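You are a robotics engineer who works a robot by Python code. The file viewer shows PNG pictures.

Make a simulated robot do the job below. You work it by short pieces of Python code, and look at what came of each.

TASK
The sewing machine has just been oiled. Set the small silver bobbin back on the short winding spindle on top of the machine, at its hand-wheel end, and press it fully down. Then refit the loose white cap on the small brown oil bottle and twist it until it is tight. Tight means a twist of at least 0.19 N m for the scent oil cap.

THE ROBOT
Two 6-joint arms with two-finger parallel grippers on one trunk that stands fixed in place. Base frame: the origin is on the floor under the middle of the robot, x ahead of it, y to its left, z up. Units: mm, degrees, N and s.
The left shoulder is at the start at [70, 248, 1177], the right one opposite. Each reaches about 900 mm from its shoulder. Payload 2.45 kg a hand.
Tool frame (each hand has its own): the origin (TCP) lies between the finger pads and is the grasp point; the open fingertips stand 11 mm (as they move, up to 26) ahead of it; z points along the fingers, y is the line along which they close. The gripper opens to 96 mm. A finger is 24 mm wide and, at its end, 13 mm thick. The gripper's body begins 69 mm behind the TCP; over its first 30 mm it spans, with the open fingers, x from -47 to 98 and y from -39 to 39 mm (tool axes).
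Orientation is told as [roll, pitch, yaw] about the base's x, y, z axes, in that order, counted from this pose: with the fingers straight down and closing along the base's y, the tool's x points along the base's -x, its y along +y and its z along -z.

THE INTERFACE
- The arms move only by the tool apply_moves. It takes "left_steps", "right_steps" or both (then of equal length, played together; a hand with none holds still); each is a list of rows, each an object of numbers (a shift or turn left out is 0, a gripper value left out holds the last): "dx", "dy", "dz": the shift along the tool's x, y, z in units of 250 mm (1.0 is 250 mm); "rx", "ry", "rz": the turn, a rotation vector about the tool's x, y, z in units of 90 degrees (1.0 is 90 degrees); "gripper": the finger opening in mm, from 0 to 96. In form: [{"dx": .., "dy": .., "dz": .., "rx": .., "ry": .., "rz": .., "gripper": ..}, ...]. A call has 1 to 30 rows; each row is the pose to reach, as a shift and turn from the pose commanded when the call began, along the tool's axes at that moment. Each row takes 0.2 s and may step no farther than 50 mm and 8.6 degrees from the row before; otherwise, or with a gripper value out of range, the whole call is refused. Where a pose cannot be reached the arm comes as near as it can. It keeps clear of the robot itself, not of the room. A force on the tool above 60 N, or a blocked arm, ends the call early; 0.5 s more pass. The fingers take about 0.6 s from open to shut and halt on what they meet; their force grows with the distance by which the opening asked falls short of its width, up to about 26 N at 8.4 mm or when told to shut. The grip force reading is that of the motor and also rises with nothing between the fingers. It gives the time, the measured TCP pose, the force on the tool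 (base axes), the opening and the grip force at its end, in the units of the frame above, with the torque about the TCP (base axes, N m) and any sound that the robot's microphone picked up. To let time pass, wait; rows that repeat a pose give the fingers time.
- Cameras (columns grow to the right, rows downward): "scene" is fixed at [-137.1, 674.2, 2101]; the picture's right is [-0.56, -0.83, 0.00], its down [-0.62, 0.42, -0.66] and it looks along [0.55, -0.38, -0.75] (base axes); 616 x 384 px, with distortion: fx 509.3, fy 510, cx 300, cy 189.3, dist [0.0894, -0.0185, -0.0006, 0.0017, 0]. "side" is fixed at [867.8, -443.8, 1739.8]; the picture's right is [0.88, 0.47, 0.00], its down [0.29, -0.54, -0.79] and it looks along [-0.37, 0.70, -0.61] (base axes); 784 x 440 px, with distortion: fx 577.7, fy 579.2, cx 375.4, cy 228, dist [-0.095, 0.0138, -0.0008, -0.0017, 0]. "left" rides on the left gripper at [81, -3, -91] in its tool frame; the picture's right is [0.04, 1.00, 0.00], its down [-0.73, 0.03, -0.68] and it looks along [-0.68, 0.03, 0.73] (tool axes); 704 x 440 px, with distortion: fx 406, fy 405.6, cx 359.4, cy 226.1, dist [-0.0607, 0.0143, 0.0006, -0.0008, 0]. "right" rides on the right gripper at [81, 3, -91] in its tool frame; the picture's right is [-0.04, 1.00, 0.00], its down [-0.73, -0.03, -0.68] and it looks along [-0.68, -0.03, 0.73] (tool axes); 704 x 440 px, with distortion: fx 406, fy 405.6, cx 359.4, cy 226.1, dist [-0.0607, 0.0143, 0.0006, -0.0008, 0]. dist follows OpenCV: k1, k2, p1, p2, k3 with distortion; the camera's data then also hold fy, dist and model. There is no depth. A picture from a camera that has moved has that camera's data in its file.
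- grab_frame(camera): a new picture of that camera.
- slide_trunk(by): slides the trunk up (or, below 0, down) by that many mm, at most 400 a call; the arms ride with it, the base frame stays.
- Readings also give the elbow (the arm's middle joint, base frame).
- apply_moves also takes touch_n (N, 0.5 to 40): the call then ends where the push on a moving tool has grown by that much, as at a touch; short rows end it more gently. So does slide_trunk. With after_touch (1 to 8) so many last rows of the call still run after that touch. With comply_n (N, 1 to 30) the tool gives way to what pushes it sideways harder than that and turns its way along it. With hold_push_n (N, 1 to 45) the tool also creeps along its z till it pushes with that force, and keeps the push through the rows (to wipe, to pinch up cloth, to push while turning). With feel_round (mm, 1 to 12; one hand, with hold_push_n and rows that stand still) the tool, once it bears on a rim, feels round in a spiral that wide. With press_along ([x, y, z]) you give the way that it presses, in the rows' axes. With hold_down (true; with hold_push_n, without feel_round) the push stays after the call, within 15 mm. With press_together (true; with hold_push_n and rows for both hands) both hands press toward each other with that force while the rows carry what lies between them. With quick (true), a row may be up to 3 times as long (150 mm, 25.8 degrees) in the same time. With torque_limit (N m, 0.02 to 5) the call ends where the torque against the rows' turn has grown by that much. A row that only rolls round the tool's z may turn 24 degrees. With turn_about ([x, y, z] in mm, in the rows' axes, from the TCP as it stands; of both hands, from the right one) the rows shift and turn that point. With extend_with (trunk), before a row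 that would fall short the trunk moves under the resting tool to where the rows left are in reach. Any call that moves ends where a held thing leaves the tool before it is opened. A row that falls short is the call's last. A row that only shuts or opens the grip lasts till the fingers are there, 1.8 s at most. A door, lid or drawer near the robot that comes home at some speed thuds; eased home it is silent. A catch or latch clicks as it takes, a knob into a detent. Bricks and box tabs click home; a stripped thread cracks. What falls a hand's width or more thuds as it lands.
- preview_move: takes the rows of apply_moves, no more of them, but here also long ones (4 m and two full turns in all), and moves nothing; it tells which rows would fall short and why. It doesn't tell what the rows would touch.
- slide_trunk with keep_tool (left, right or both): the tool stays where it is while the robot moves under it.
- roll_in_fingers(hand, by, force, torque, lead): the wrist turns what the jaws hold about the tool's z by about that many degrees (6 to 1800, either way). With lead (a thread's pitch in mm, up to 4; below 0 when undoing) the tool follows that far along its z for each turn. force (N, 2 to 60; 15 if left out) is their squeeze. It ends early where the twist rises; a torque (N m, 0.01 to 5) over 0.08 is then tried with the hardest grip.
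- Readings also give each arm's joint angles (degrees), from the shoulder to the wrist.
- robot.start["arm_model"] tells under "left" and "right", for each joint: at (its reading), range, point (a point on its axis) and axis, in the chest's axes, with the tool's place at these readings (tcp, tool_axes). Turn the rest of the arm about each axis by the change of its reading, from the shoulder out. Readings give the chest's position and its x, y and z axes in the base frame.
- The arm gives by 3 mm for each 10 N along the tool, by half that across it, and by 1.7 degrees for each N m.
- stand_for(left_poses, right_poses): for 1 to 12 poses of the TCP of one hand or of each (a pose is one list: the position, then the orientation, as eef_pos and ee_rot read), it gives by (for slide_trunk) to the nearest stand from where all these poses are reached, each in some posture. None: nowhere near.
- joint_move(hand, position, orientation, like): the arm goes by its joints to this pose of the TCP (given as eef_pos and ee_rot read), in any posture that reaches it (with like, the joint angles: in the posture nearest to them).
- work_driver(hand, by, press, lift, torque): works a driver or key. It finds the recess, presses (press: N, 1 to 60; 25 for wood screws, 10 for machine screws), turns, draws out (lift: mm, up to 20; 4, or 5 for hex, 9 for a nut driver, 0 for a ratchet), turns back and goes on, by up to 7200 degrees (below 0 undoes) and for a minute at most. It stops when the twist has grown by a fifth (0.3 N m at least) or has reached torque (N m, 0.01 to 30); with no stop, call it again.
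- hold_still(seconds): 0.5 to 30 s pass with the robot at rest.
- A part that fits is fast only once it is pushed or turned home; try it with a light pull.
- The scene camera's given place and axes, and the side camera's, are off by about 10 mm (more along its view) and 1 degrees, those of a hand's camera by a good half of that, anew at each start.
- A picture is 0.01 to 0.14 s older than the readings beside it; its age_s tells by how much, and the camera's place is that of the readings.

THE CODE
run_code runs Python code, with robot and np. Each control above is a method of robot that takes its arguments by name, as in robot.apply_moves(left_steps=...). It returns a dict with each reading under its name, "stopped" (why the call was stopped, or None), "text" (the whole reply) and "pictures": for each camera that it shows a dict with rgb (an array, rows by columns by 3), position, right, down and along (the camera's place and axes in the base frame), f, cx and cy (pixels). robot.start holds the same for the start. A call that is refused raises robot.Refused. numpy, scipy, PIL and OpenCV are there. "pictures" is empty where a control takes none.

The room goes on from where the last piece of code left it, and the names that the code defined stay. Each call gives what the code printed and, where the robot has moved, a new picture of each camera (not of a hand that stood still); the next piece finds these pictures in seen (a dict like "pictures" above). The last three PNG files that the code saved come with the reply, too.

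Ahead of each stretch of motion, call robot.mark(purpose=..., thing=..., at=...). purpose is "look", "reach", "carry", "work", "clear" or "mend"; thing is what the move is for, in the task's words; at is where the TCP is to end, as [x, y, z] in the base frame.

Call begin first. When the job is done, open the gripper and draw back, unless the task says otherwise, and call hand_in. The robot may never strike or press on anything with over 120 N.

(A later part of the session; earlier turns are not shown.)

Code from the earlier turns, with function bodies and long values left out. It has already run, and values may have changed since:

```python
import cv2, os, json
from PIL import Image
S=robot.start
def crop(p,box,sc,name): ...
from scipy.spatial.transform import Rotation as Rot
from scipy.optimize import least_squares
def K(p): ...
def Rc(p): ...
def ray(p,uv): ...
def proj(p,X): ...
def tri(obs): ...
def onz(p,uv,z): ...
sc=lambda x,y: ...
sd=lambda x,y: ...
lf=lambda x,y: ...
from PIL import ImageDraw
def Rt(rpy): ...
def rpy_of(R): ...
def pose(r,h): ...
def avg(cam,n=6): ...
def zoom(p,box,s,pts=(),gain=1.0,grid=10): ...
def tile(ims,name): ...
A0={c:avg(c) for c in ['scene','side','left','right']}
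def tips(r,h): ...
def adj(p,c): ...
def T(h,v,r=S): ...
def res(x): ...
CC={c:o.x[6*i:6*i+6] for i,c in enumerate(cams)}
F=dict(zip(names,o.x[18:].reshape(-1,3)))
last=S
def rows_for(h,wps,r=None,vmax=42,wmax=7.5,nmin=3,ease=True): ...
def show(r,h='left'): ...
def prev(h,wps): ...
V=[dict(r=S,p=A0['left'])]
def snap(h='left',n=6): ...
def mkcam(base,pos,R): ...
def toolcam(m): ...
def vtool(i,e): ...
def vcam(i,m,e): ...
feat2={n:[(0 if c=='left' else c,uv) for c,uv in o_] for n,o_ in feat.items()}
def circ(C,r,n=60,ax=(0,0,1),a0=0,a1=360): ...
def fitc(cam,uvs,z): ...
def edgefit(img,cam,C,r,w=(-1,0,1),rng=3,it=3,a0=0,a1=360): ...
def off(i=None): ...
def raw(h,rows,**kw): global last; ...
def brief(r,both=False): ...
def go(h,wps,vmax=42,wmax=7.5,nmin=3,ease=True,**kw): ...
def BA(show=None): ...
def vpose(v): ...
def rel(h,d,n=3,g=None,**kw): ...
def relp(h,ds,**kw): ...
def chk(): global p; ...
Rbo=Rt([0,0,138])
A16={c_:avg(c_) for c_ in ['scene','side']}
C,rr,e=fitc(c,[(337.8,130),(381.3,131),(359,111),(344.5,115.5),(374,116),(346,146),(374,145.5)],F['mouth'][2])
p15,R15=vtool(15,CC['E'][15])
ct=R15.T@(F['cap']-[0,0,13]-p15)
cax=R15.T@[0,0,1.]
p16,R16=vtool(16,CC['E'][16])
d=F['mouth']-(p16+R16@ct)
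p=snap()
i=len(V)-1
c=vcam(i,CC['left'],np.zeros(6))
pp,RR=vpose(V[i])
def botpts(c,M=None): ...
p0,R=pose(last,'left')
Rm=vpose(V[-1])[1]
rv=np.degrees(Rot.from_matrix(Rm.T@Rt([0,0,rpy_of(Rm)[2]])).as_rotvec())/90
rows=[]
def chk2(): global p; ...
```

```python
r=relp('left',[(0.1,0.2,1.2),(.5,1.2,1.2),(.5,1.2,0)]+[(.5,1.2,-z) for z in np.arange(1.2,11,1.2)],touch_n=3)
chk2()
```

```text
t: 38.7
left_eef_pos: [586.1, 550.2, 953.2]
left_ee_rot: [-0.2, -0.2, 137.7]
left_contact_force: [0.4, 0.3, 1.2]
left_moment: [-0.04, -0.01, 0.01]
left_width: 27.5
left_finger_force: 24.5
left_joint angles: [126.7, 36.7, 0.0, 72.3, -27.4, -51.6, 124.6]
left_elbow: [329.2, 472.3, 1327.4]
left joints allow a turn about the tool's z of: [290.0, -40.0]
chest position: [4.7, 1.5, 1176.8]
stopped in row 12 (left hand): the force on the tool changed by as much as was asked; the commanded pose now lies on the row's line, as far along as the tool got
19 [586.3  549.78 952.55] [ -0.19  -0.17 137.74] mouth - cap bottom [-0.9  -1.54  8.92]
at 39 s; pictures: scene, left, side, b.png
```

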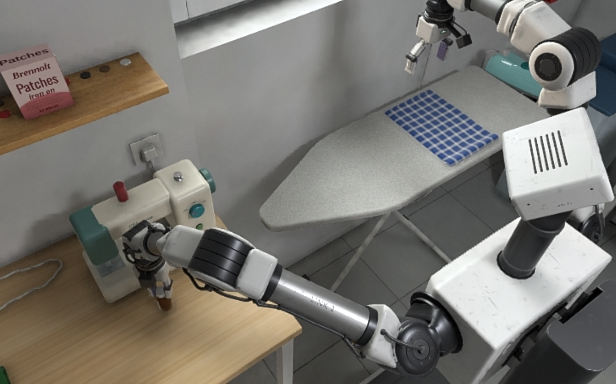

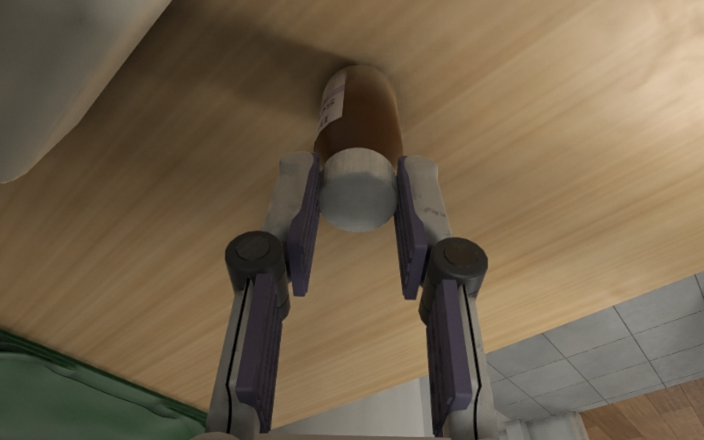

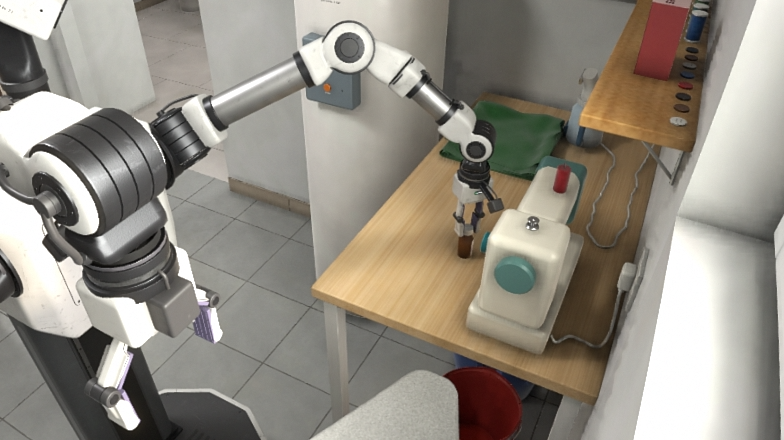

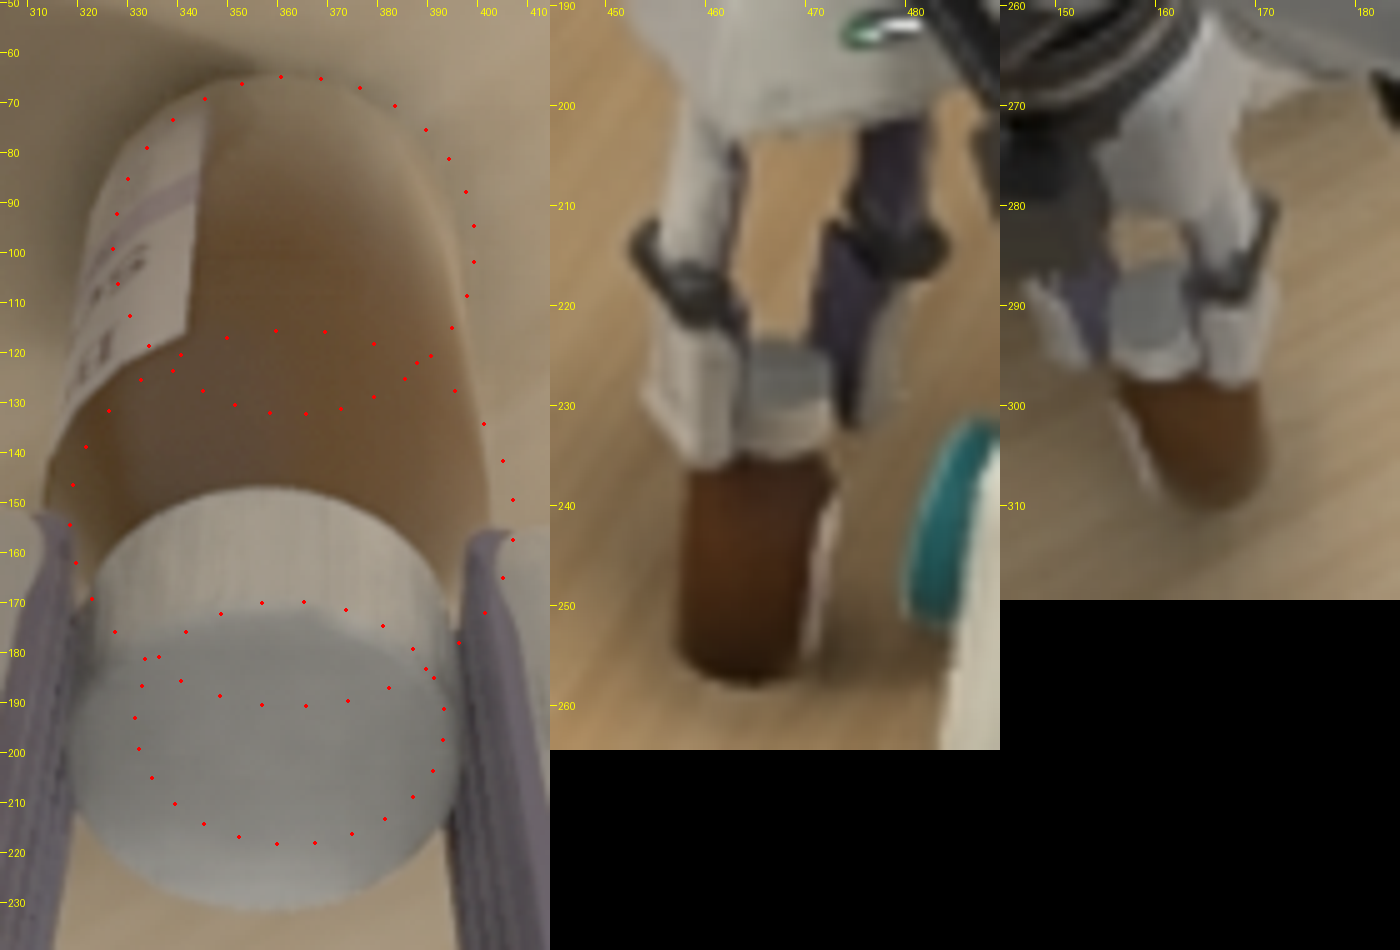

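```python
def unwrap(i):
    c=vcam(i,CC['left'],np.zeros(6));pp,RR=vpose(V[i]);M=pp+RR@np.array([ct[0],ct[1],60]) if i>=19 else F['mouth']
    az=np.radians(np.arange(-180,180,1/3));zz=np.arange(915,862,-.5)
    Aa,Z=np.meshgrid(az,zz);X=np.stack([M[0]+17.4*np.cos(Aa),M[1]+17.4*np.sin(Aa),Z],-1)
    uv=proj(c,X.reshape(-1,3)).reshape(*Aa.shape,2).astype(np.float32)
    im=cv2.remap(V[i]['p']['rgb'],uv[...,0],uv[...,1],cv2.INTER_CUBIC)
    vis=((c['position']-X)[...,:2]*np.stack([np.cos(Aa),np.sin(Aa)],-1)).sum(-1)>0
    im=(255*(im/255.)**.6).astype(np.uint8);im[~vis]=0;im=Image.fromarray(im);d=ImageDraw.Draw(im)
    for a in range(-180,180,15):d.line([(a+180)*3,0,(a+180)*3,6],fill='yellow');d.text(((a+180)*3+2,0),str(a),fill='yellow')
    d.text((2,40),'view %d'%i,fill='white');return np.array(im)
def unw(idx):Image.fromarray(np.vstack([unwrap(i) for i in idx])).save('a.png')
def turn(deg,step,push,lim,hold=0):
    n=int(np.ceil(abs(deg)/step));rows=[dict(rz=deg*k/n/90) for k in range(1,n+1)];rows+=[dict(rows[-1]) for _ in range(hold)]
    return raw('left',rows,hold_push_n=push,torque_limit=lim)
robot.mark(purpose='work',thing='twist the white cap tight on the oil bottle',at=[586,550,950])
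r=raw('left',[dict(rz=0),dict(rz=0)]+[dict(rz=a/90) for a in(5,13,22,30)],hold_push_n=12,torque_limit=.25)
chk2();unw([16,19,len(V)-1])
```

```text
t: 40.9
left_eef_pos: [586.1, 550.2, 952.7]
left_ee_rot: [-0.2, -0.4, 107.9]
left_contact_force: [1.1, 1.3, 11.7]
left_moment: [-0.02, -0.02, 0.05]
left_width: 27.5
left_finger_force: 25.2
left_joint angles: [126.4, 36.6, 0.0, 72.0, -27.3, -51.4, 94.6]
left_elbow: [333.1, 471.3, 1331.5]
left joints allow a turn about the tool's z of: [260.0, -70.0]
chest position: [2.7, -0.5, 1176.9]
20 [586.22 549.68 951.94] [ -0.2   -0.37 107.92] mouth - cap bottom [-0.91 -1.59  9.53]
at 41 s; pictures: scene, left, side, b.png, a.png
```

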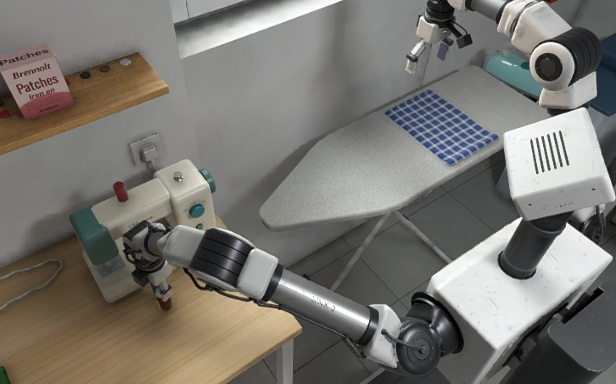

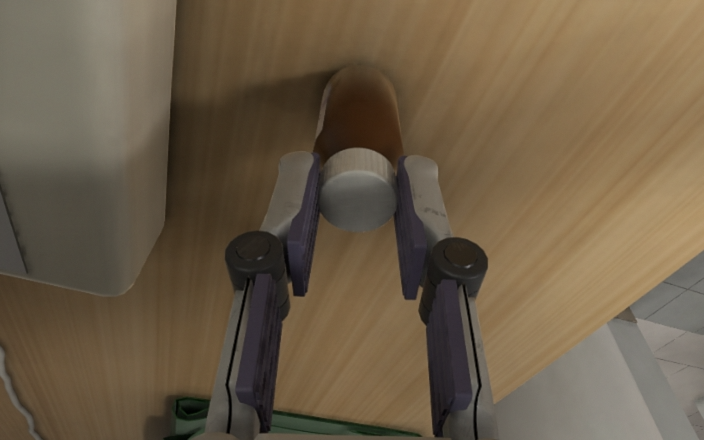

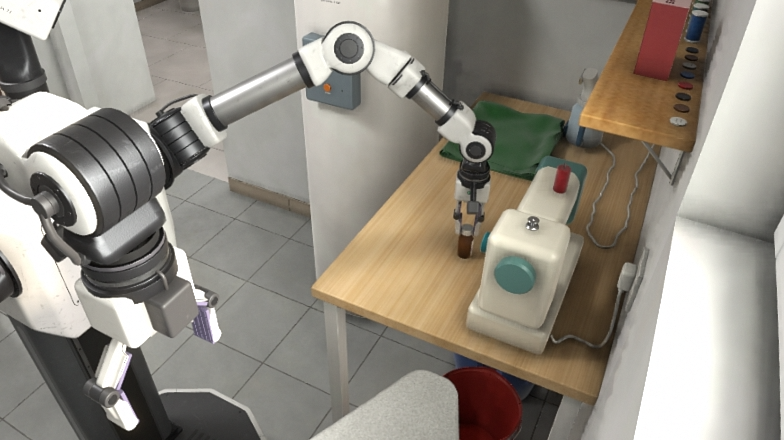

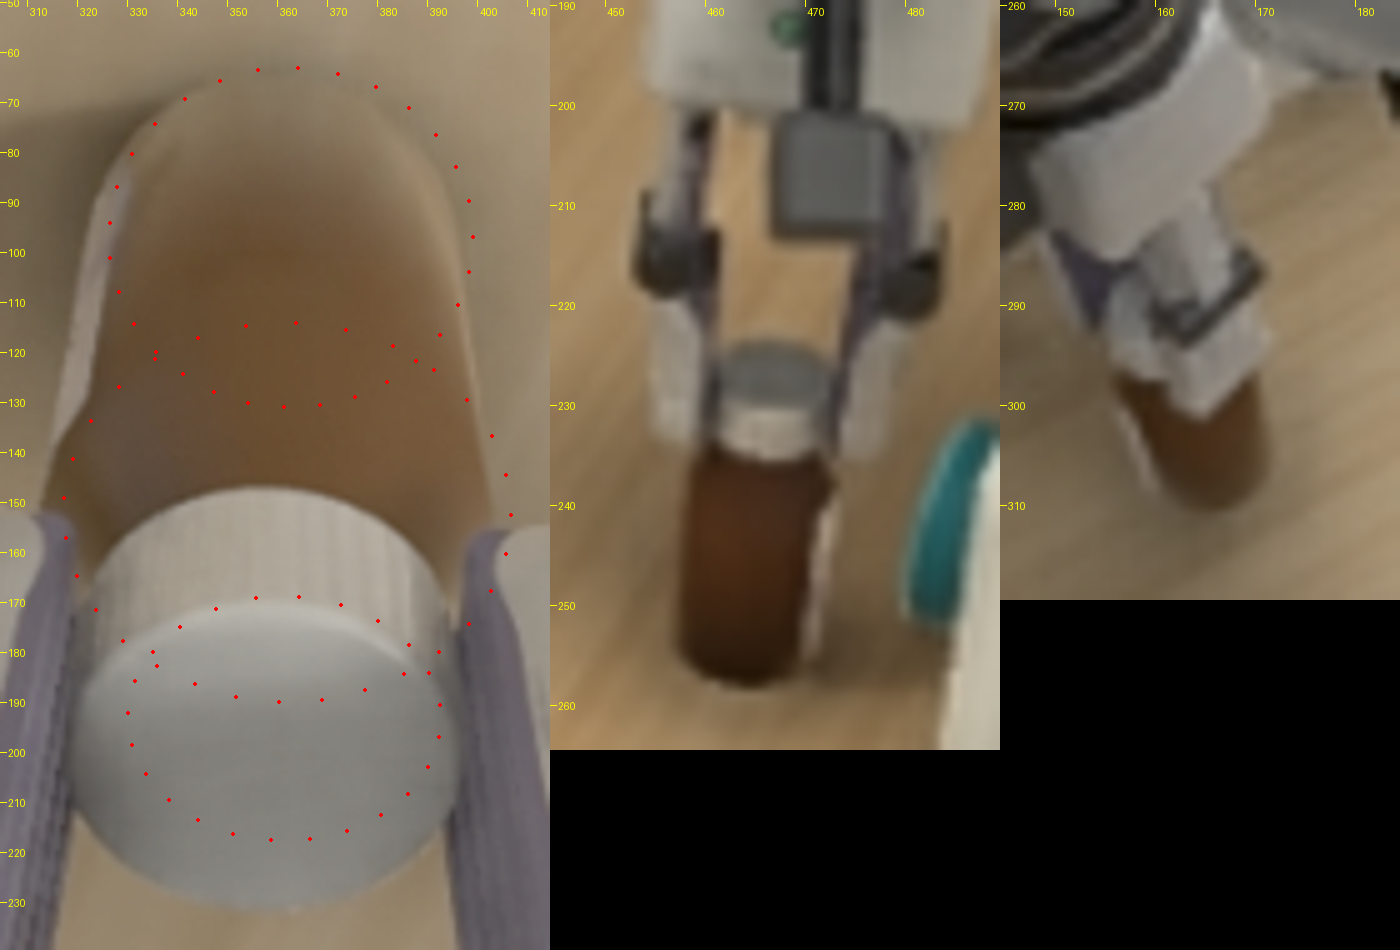

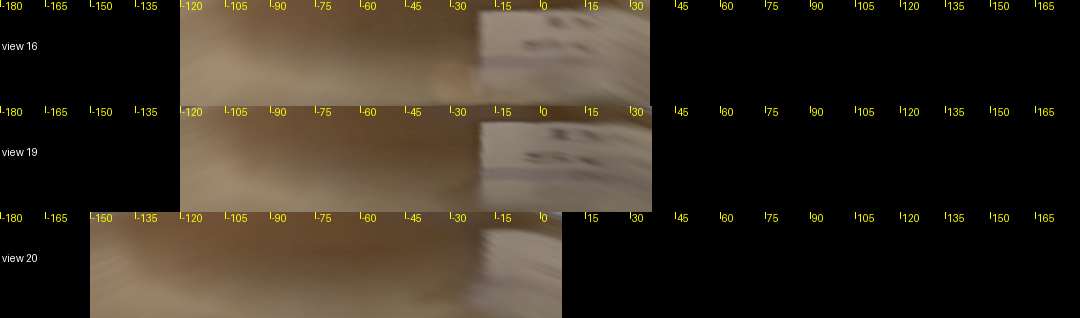

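```python
r=turn(180,12,18,.09)
chk2();unw([16,20,len(V)-1])
```

```text
t: 44.8
left_eef_pos: [586.1, 549.1, 950.2]
left_ee_rot: [-0.1, 0.3, -71.9]
left_contact_force: [0.3, -0.9, 15.7]
left_moment: [0.02, -0.06, 0.01]
left_width: 27.5
left_finger_force: 24.5
left_joint angles: [125.7, 36.4, 0.0, 71.3, -26.4, -51.8, -85.8]
left_elbow: [333.7, 471.0, 1328.2]
left joints allow a turn about the tool's z of: [80.0, -250.0]
chest position: [2.3, -1.0, 1176.9]
21 [586.4  548.98 949.86] [ -0.02   0.32 -71.84] mouth - cap bottom [-1.22 -0.57 11.62]
at 45 s; pictures: scene, left, side, b.png, a.png
```

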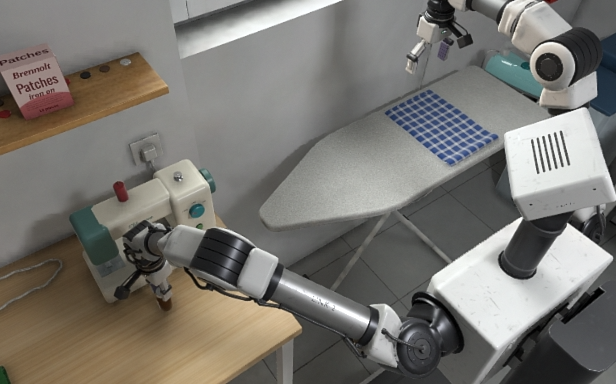

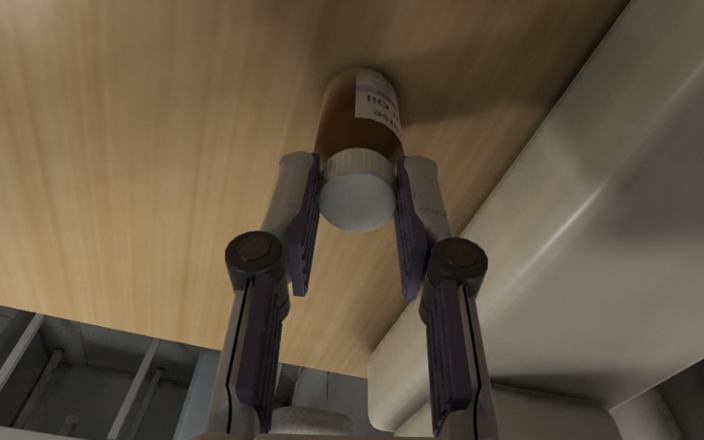

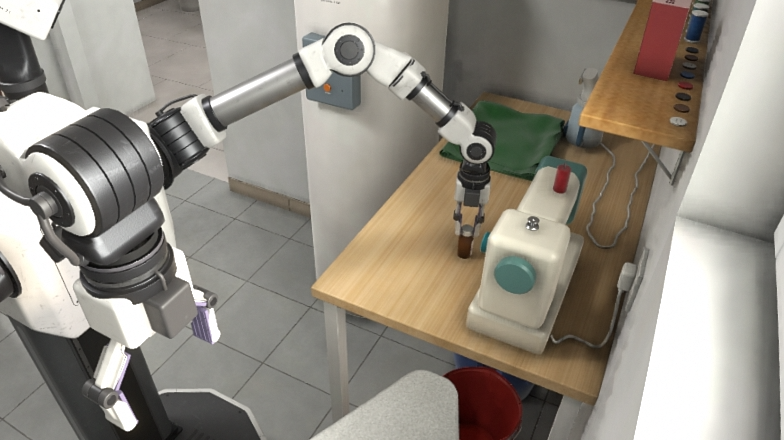

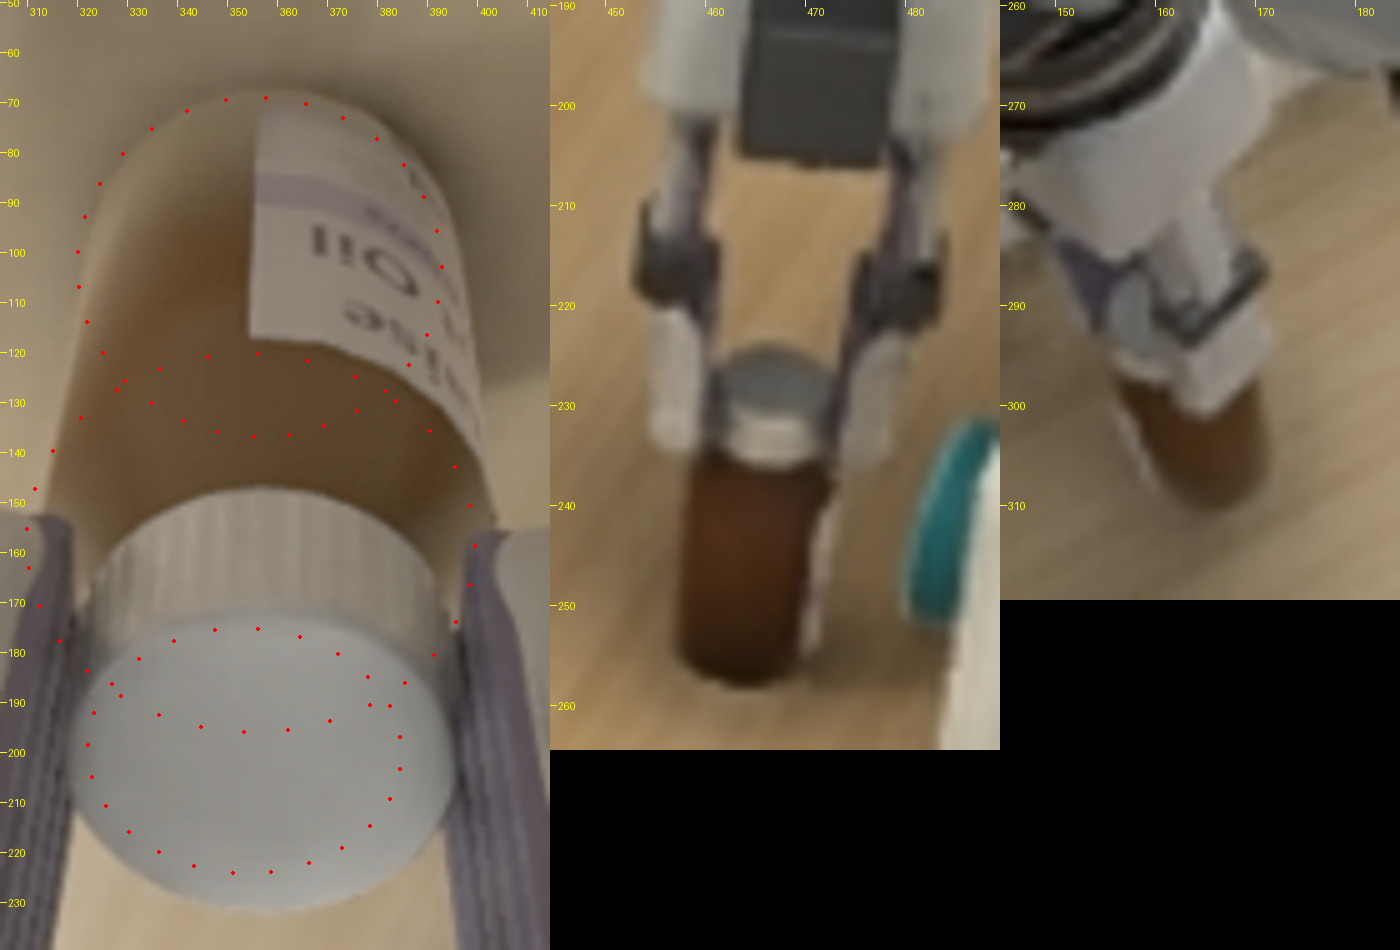

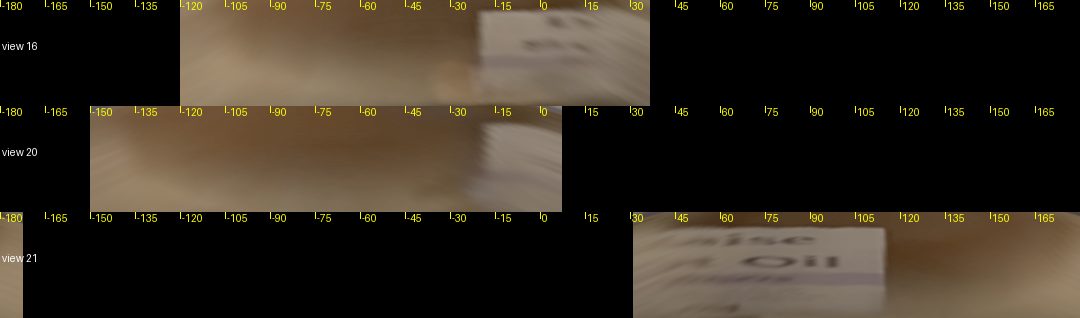

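```python
r=turn(68,6,25,.12)
chk2();unw([21,len(V)-1])
```

```text
t: 47.8
left_eef_pos: [588.6, 549.5, 942.3]
left_ee_rot: [-0.3, 0.2, -123.1]
left_contact_force: [-0.4, -0.9, 2.9]
left_moment: [-0.02, 0.0, -0.03]
left_width: 27.0
left_finger_force: 23.5
left_joint angles: [125.3, 36.4, 0.0, 71.6, -26.5, -50.9, -136.8]
left_elbow: [334.8, 471.1, 1325.0]
left joints allow a turn about the tool's z of: [30.0, -310.0]
chest position: [4.5, 1.8, 1176.2]
stopped in row 10 (left hand): the torque grew by the amount asked; the commanded pose is now the measured one
22 [588.22 548.85 942.08] [  -0.23    0.32 -123.07] mouth - cap bottom [-2.94 -0.44 19.39]
at 48 s; pictures: scene, left, side, b.png, a.png
```

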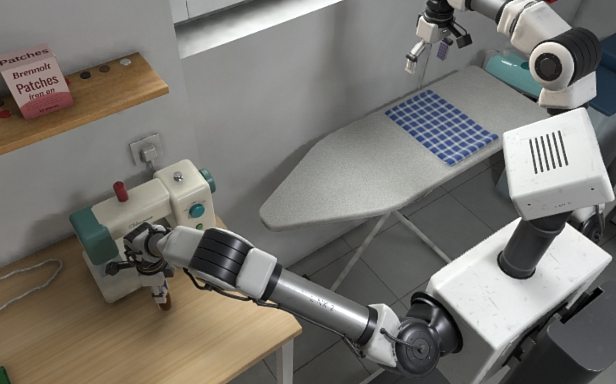

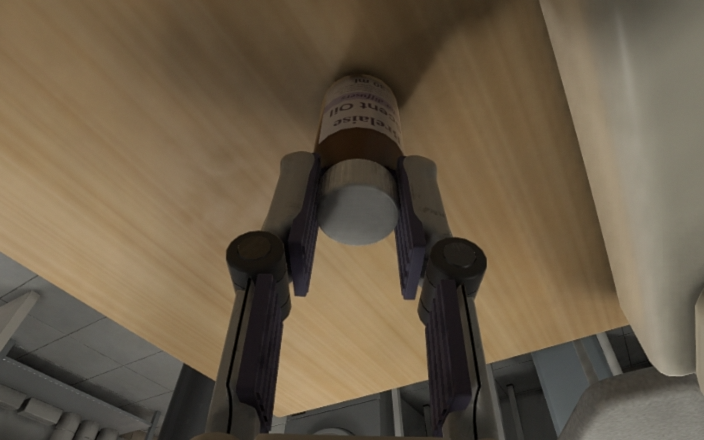

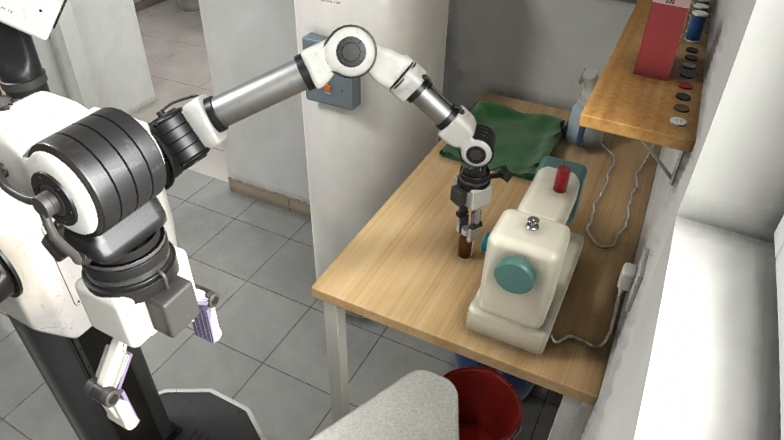

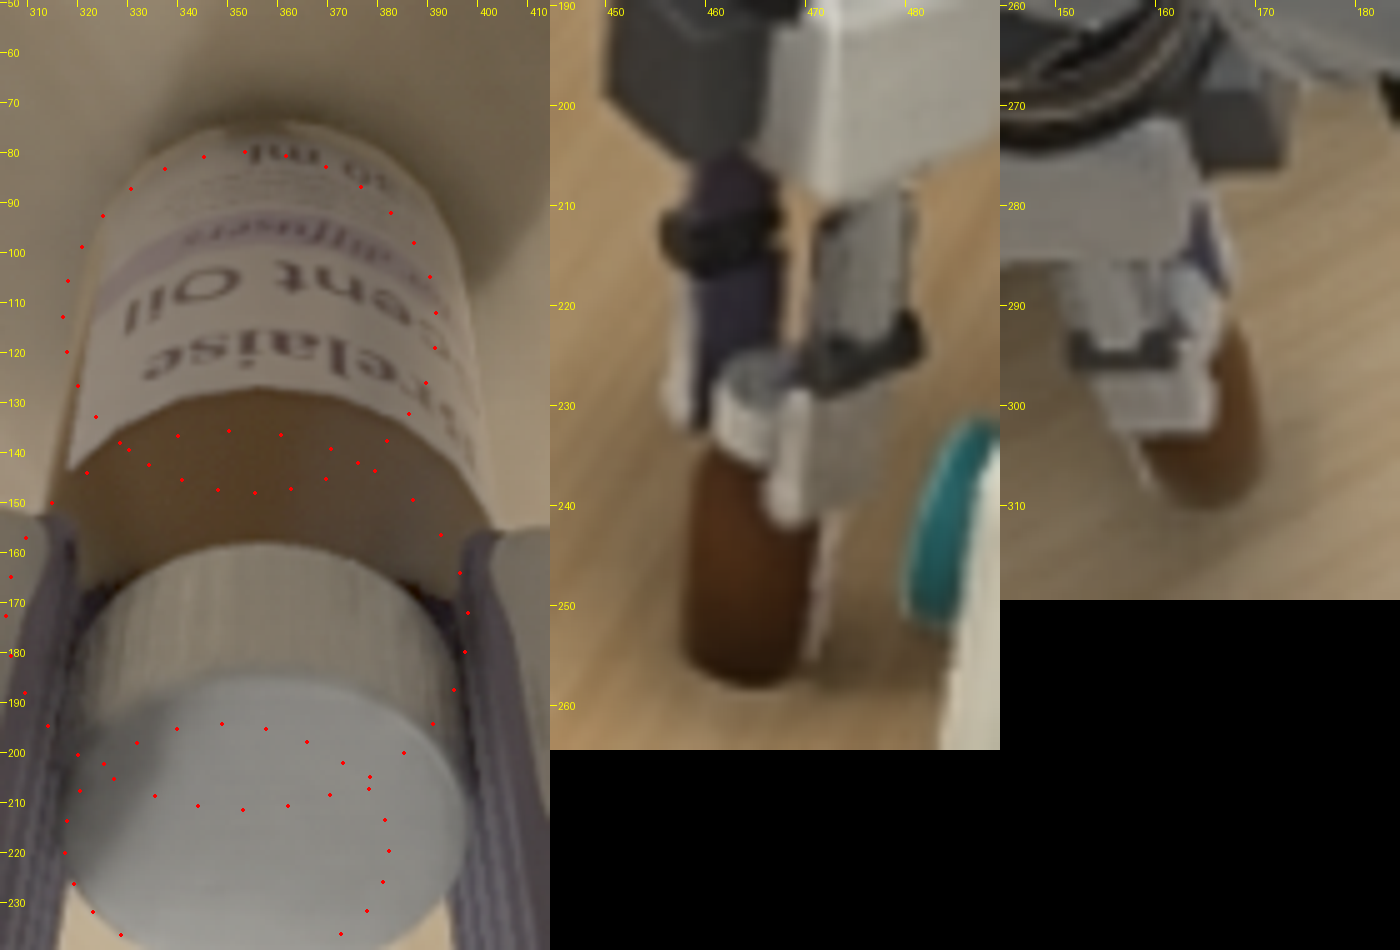

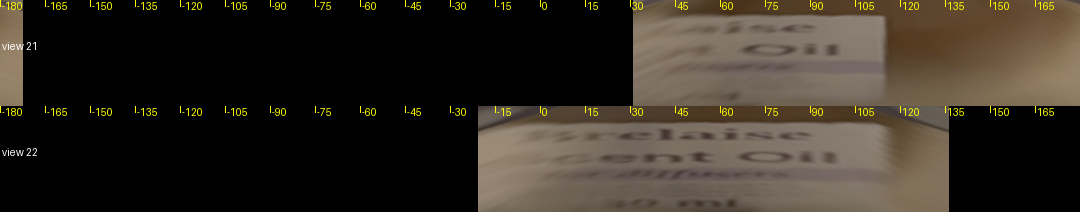

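```python
c=vcam(22,CC['left'],np.zeros(6));pp,RR=vpose(V[22])
C,rr,e,uv=edgefit(V[22]['p']['rgb'],c,np.r_[pp[:2],934.5],13.3,w=(-.6,0,1),rng=2);print(C,rr,e,pp)
robot.mark(purpose='work',thing='fresh grip on the white cap',at=[588,549.5,949])
rows=[dict(gripper=39)]+[dict(gripper=39,dz=-z/250,rz=-a/90) for z,a in((4,3),(7,10))]+[dict(gripper=39,dz=-7/250,rz=-a/90) for a in (28,50,72,94,114,128,135)]
r=raw('left',rows)
chk2()
i=len(V)-1;c=vcam(i,CC['left'],np.zeros(6));pp,RR=vpose(V[i])
C,rr,e,uv=edgefit(p['rgb'],c,np.r_[pp[:2],934.5],13.3,w=(-.6,0,1),rng=2);print(C,rr,e,pp,proj(c,C))
zoom(p,(290,50,430,250),5,np.vstack([uv,botpts(c,C)[24:]]),gain=1.5).save('a.png')
```

```text
[588.52 548.75 934.5 ] 13.055362913024178 0.19083186371304808 [588.22 548.85 942.08]
t: 51.1
left_eef_pos: [588.1, 548.2, 948.0]
left_ee_rot: [0.2, 0.0, 12.0]
left_contact_force: [0.3, -0.1, -0.3]
left_moment: [-0.01, 0.0, 0.01]
left_width: 39.2
left_finger_force: 0.1
left_joint angles: [126.1, 36.5, 0.0, 72.0, -26.9, -51.3, -1.3]
left_elbow: [332.5, 471.4, 1330.1]
left joints allow a turn about the tool's z of: [170.0, -170.0]
chest position: [4.8, 2.1, 1176.5]
23 [587.68 548.16 948.  ] [ 0.21  0.04 12.05] mouth - cap bottom [-2.56  0.06 13.48]
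[588.04 548.97 934.5 ] 13.5165392844007 0.18463104358426718 [587.68 548.16 948.  ] [[359.01 206.94]]
at 51 s; pictures: scene, left, side, b.png, a.png
```

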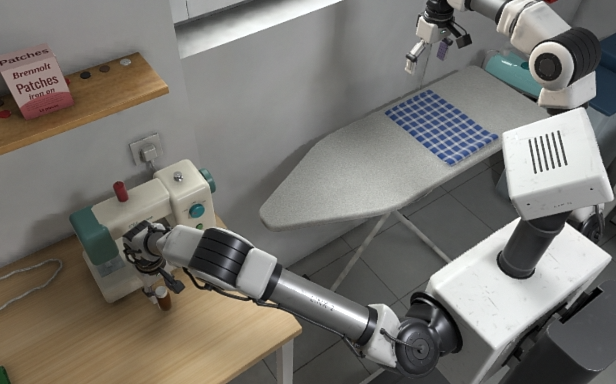

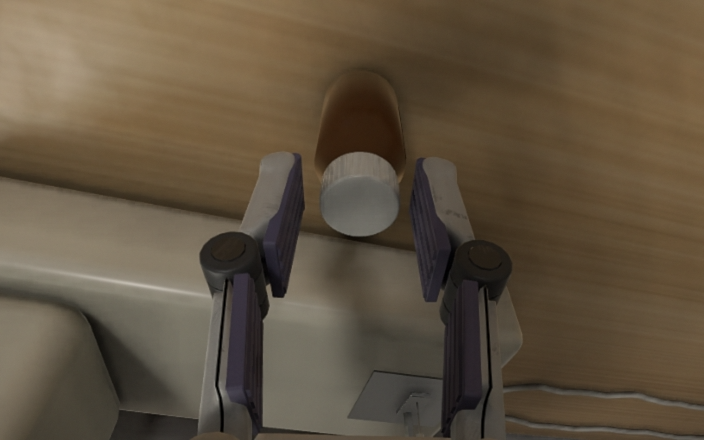

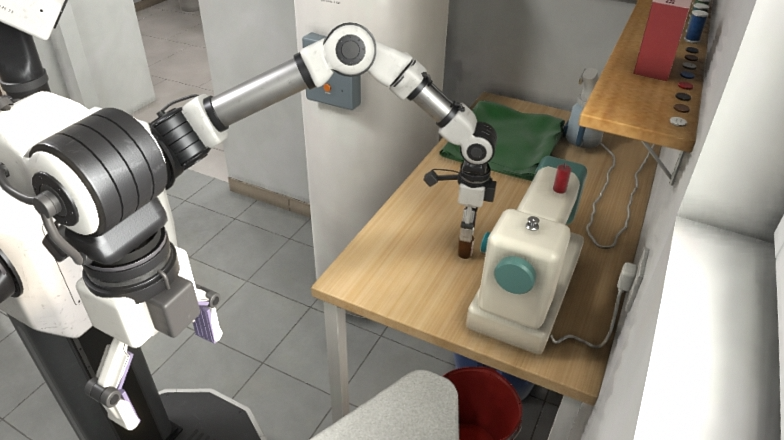

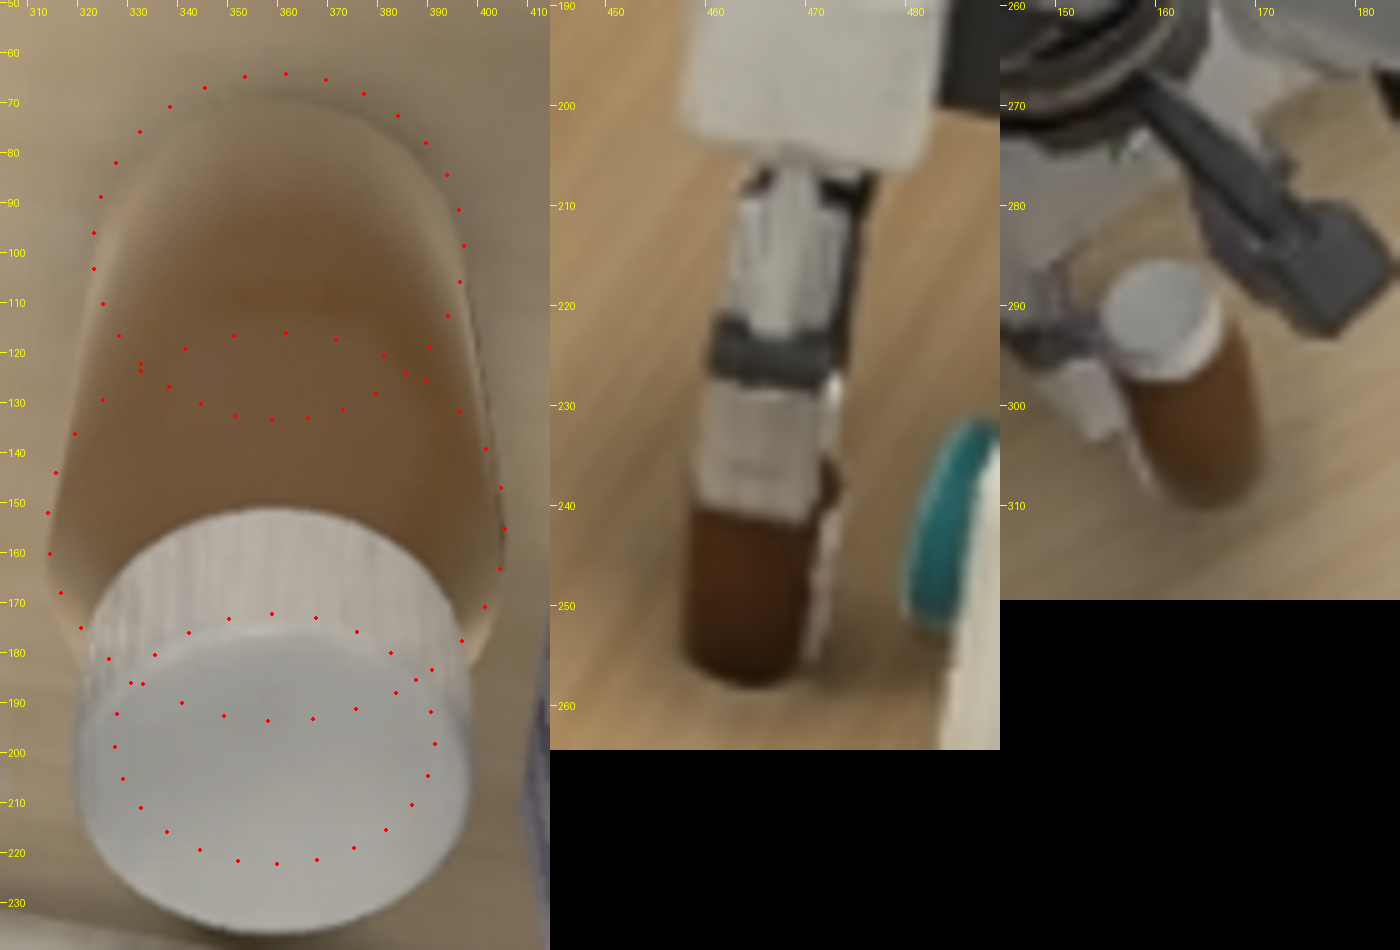

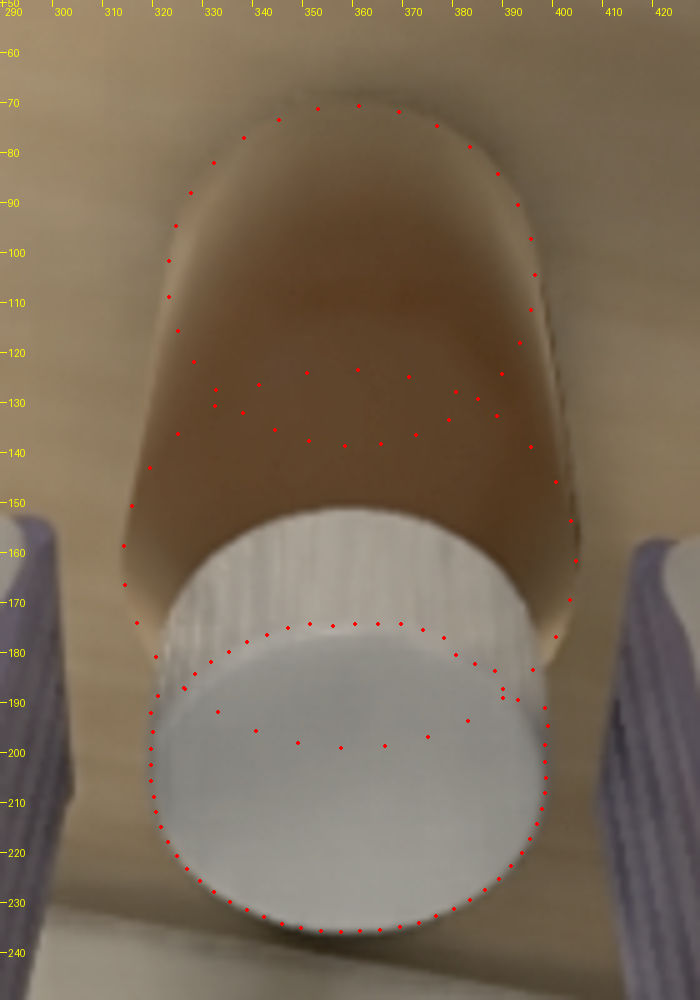

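```python
r=relp('left',[(0,.4,0,31),(0,.4,0,0)])
pA=snap()
robot.mark(purpose='work',thing='twist the white cap tight on the oil bottle',at=[588,549,947.5])
r=raw('left',[dict(rz=0)]*3+[dict(rz=a/90) for a in range(3,25,3)],hold_push_n=15,torque_limit=.24)
chk2()
tile([zoom(pA,(305,130,415,250),6,gain=1.2),zoom(p,(305,130,415,250),6,gain=1.2)],'a.png')
```

```text
t: 52.1
left_eef_pos: [588.2, 548.5, 948.0]
left_ee_rot: [0.1, 0.2, 11.5]
left_contact_force: [-0.4, 0.2, 0.7]
left_moment: [0.0, 0.01, 0.01]
left_width: 28.1
left_finger_force: 26.0
left_joint angles: [125.9, 36.4, 0.0, 71.7, -26.6, -51.6, -2.1]
left_elbow: [333.2, 472.9, 1331.1]
left joints allow a turn about the tool's z of: [170.0, -170.0]
chest position: [4.6, 2.2, 1176.5]
t: 55.7
left_eef_pos: [588.3, 548.0, 947.7]
left_ee_rot: [0.1, -0.2, -11.6]
left_contact_force: [-0.3, -1.5, 14.8]
left_moment: [-0.04, -0.02, 0.14]
left_width: 28.1
left_finger_force: 25.4
left_joint angles: [125.6, 36.5, 0.0, 71.4, -26.2, -51.1, -25.8]
left_elbow: [330.9, 471.7, 1328.8]
left joints allow a turn about the tool's z of: [140.0, -190.0]
chest position: [2.3, 0.4, 1176.5]
25 [588.02 548.78 947.47] [  0.16  -0.18 -11.66] mouth - cap bottom [-3.06 -0.45 14.  ]
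at 56 s; pictures: scene, left, side, b.png, a.png
```

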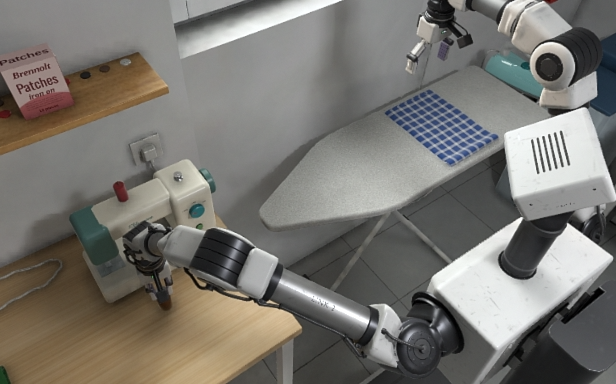

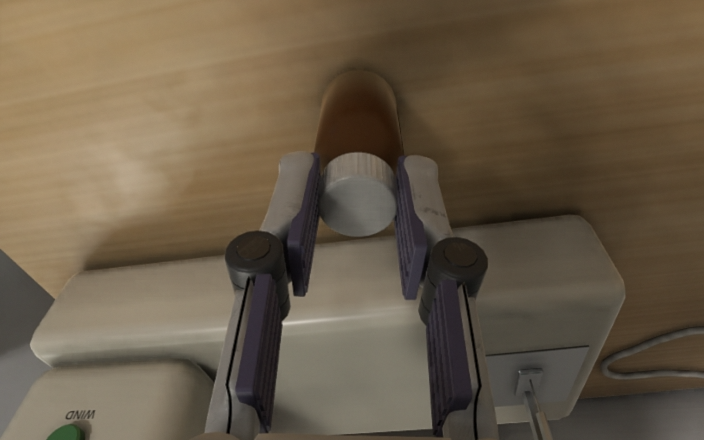

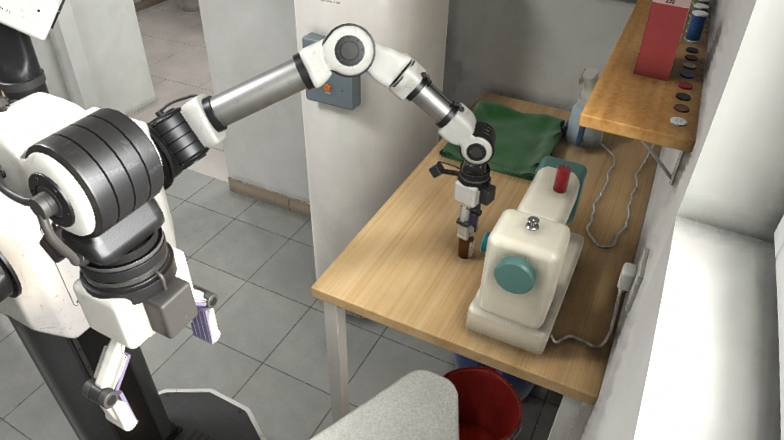

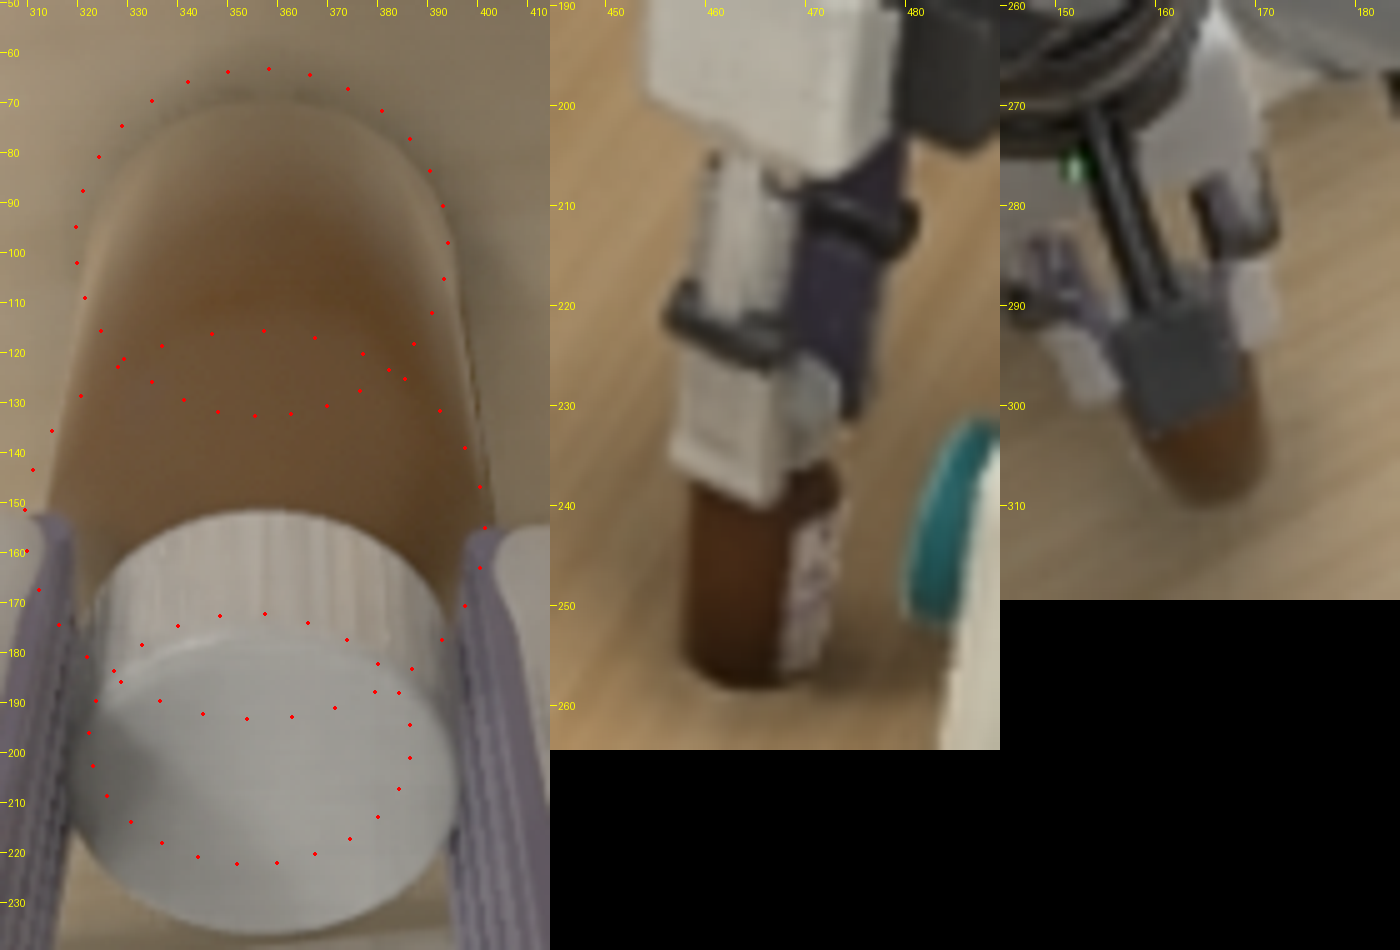

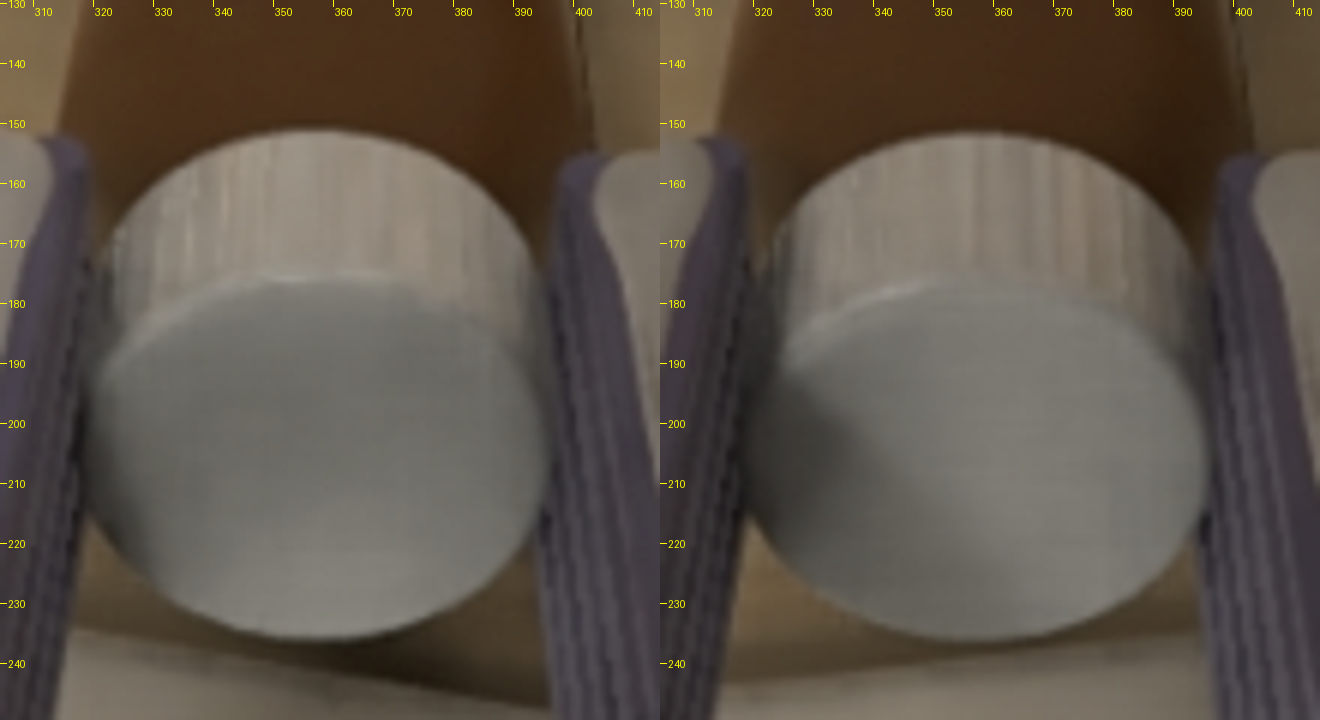

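```python
cs=adj(A0['scene'],CC['scene']);cd=adj(A0['side'],CC['side']);c0=vcam(0,CC['left'],CC['E'][0])
print('cloth',tri([(cs,(385,112)),(A0['right'],(251,160))]),tri([(cs,(429,88)),(A0['right'],(110,167))]))
print('board tip',tri([(cs,(262,220)),(c0,(319,50))]))
def prev2(h,wps):
    p0,Rr=pose(last,h);rows=[]
    for p_,R in wps:
        d=Rr.T@(np.array(p_)-p0)/250;rv=np.degrees(Rot.from_matrix(Rr.T@R).as_rotvec())/90
        rows.append(dict(zip(['dx','dy','dz','rx','ry','rz'],map(float,np.r_[d,rv]))))
    return robot.preview_move(**{h+'_steps':rows})['text']
AM=S['arm_model']
def fk(h,q):
    m=AM[h];Rr=np.eye(3);t=np.zeros(3);pts=[]
    for a,pt,ax,qq in zip(m['at'],m['point'],m['axis'],q):
        pt=np.array(pt);pts.append(Rr@pt+t);Rj=Rot.from_rotvec(np.radians(qq-a)*np.array(ax)).as_matrix();t=t+Rr@(pt-Rj@pt);Rr=Rr@Rj
    ch=np.array(last['chest position']);return Rr@np.array(m['tcp'])+t+ch,Rr@np.array(m['tool_axes']).T,np.array(pts)+ch
def ik(h,p_,R,q0):
    def f(x):
        a,b,_=fk(h,np.insert(x,2,0));return np.r_[a-p_,200*Rot.from_matrix(b.T@R).as_rotvec()]
    o=least_squares(f,np.delete(q0,2));return np.insert(o.x,2,0),o.cost
for B in ((560,130,1130),(600,120,1130),(560,100,1130),(520,110,1130)):
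  for yaw in (70,85):
    B=np.array(B,float);Rr=Rt([0,-90,yaw]);pr=B-[0,0,64]-8*Rr[:,2]
    print(B,yaw,ik('left',B,Rt([0,0,12]),np.array(last['left_joint angles']))[0],ik('right',pr,Rr,np.array([120,-10,0,80,-60,60,60.])))
print(Rr,last['right_joint angles'])
```

```text
cloth (array([ 823.05, -426.96,  887.35]), [0.2, 0.2]) (array([ 828.27, -654.31,  887.98]), [4.1, 4.1])
board tip (array([661.33, 199.02, 886.4 ]), [1.8, 1.8])
[ 560.  130. 1130.] 70 [149.2  -16.99   0.    90.24  17.05 -59.19  11.92] (array([126.47, -33.18,   0.  , 105.61, -39.53,  90.19,  24.92]), np.float64(6.102273888970283e-19))
[ 560.  130. 1130.] 85 [149.2  -16.99   0.    90.24  17.05 -59.19  11.92] (array([121.59, -25.51,   0.  ,  94.74, -60.14,  89.72,  27.58]), np.float64(1.5602220693883201e-24))
[ 600.  120. 1130.] 70 [143.07 -16.07   0.    79.27  14.35 -63.64  15.3 ] (array([122.91, -27.19,   0.  ,  97.91, -45.07,  84.78,  25.82]), np.float64(2.7416111618315756e-24))
[ 600.  120. 1130.] 85 [143.07 -16.07   0.    79.27  14.35 -63.64  15.3 ] (array([117.81, -21.02,   0.  ,  85.78, -64.79,  85.84,  31.75]), np.float64(3.722302907559554e-26))
[ 560.  100. 1130.] 70 [149.02 -20.9    0.    88.25  20.56 -60.87  12.72] (array([125.95, -28.21,   0.  , 107.97, -44.25,  91.15,  21.78]), np.float64(3.414737521369409e-21))
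[ 560.  100. 1130.] 85 [149.02 -20.9    0.    88.25  20.56 -60.87  12.72] (array([121.58, -21.3 ,   0.  ,  96.92, -64.33,  90.36,  25.45]), np.float64(7.903151675903896e-25))
[ 520.  110. 1130.] 70 [155.   -22.5    0.    98.21  24.29 -57.68   8.29] (array([129.15, -35.09,   0.  , 115.12, -38.45,  97.16,  21.93]), np.float64(3.3353776498758074e-26))
[ 520.  110. 1130.] 85 [155.   -22.5    0.    98.21  24.29 -57.68   8.29] (array([124.81, -26.32,   0.  , 105.06, -59.8 ,  94.76,  21.93]), np.float64(7.246135926002812e-24))
[[-0.   -1.    0.09]
 [-0.    0.09  1.  ]
 [-1.    0.   -0.  ]] [156.7, 0.0, 0.0, 68.4, 0.0, -88.3, 0.0]
at 56 s; pictures: none, as the robot has not moved
```

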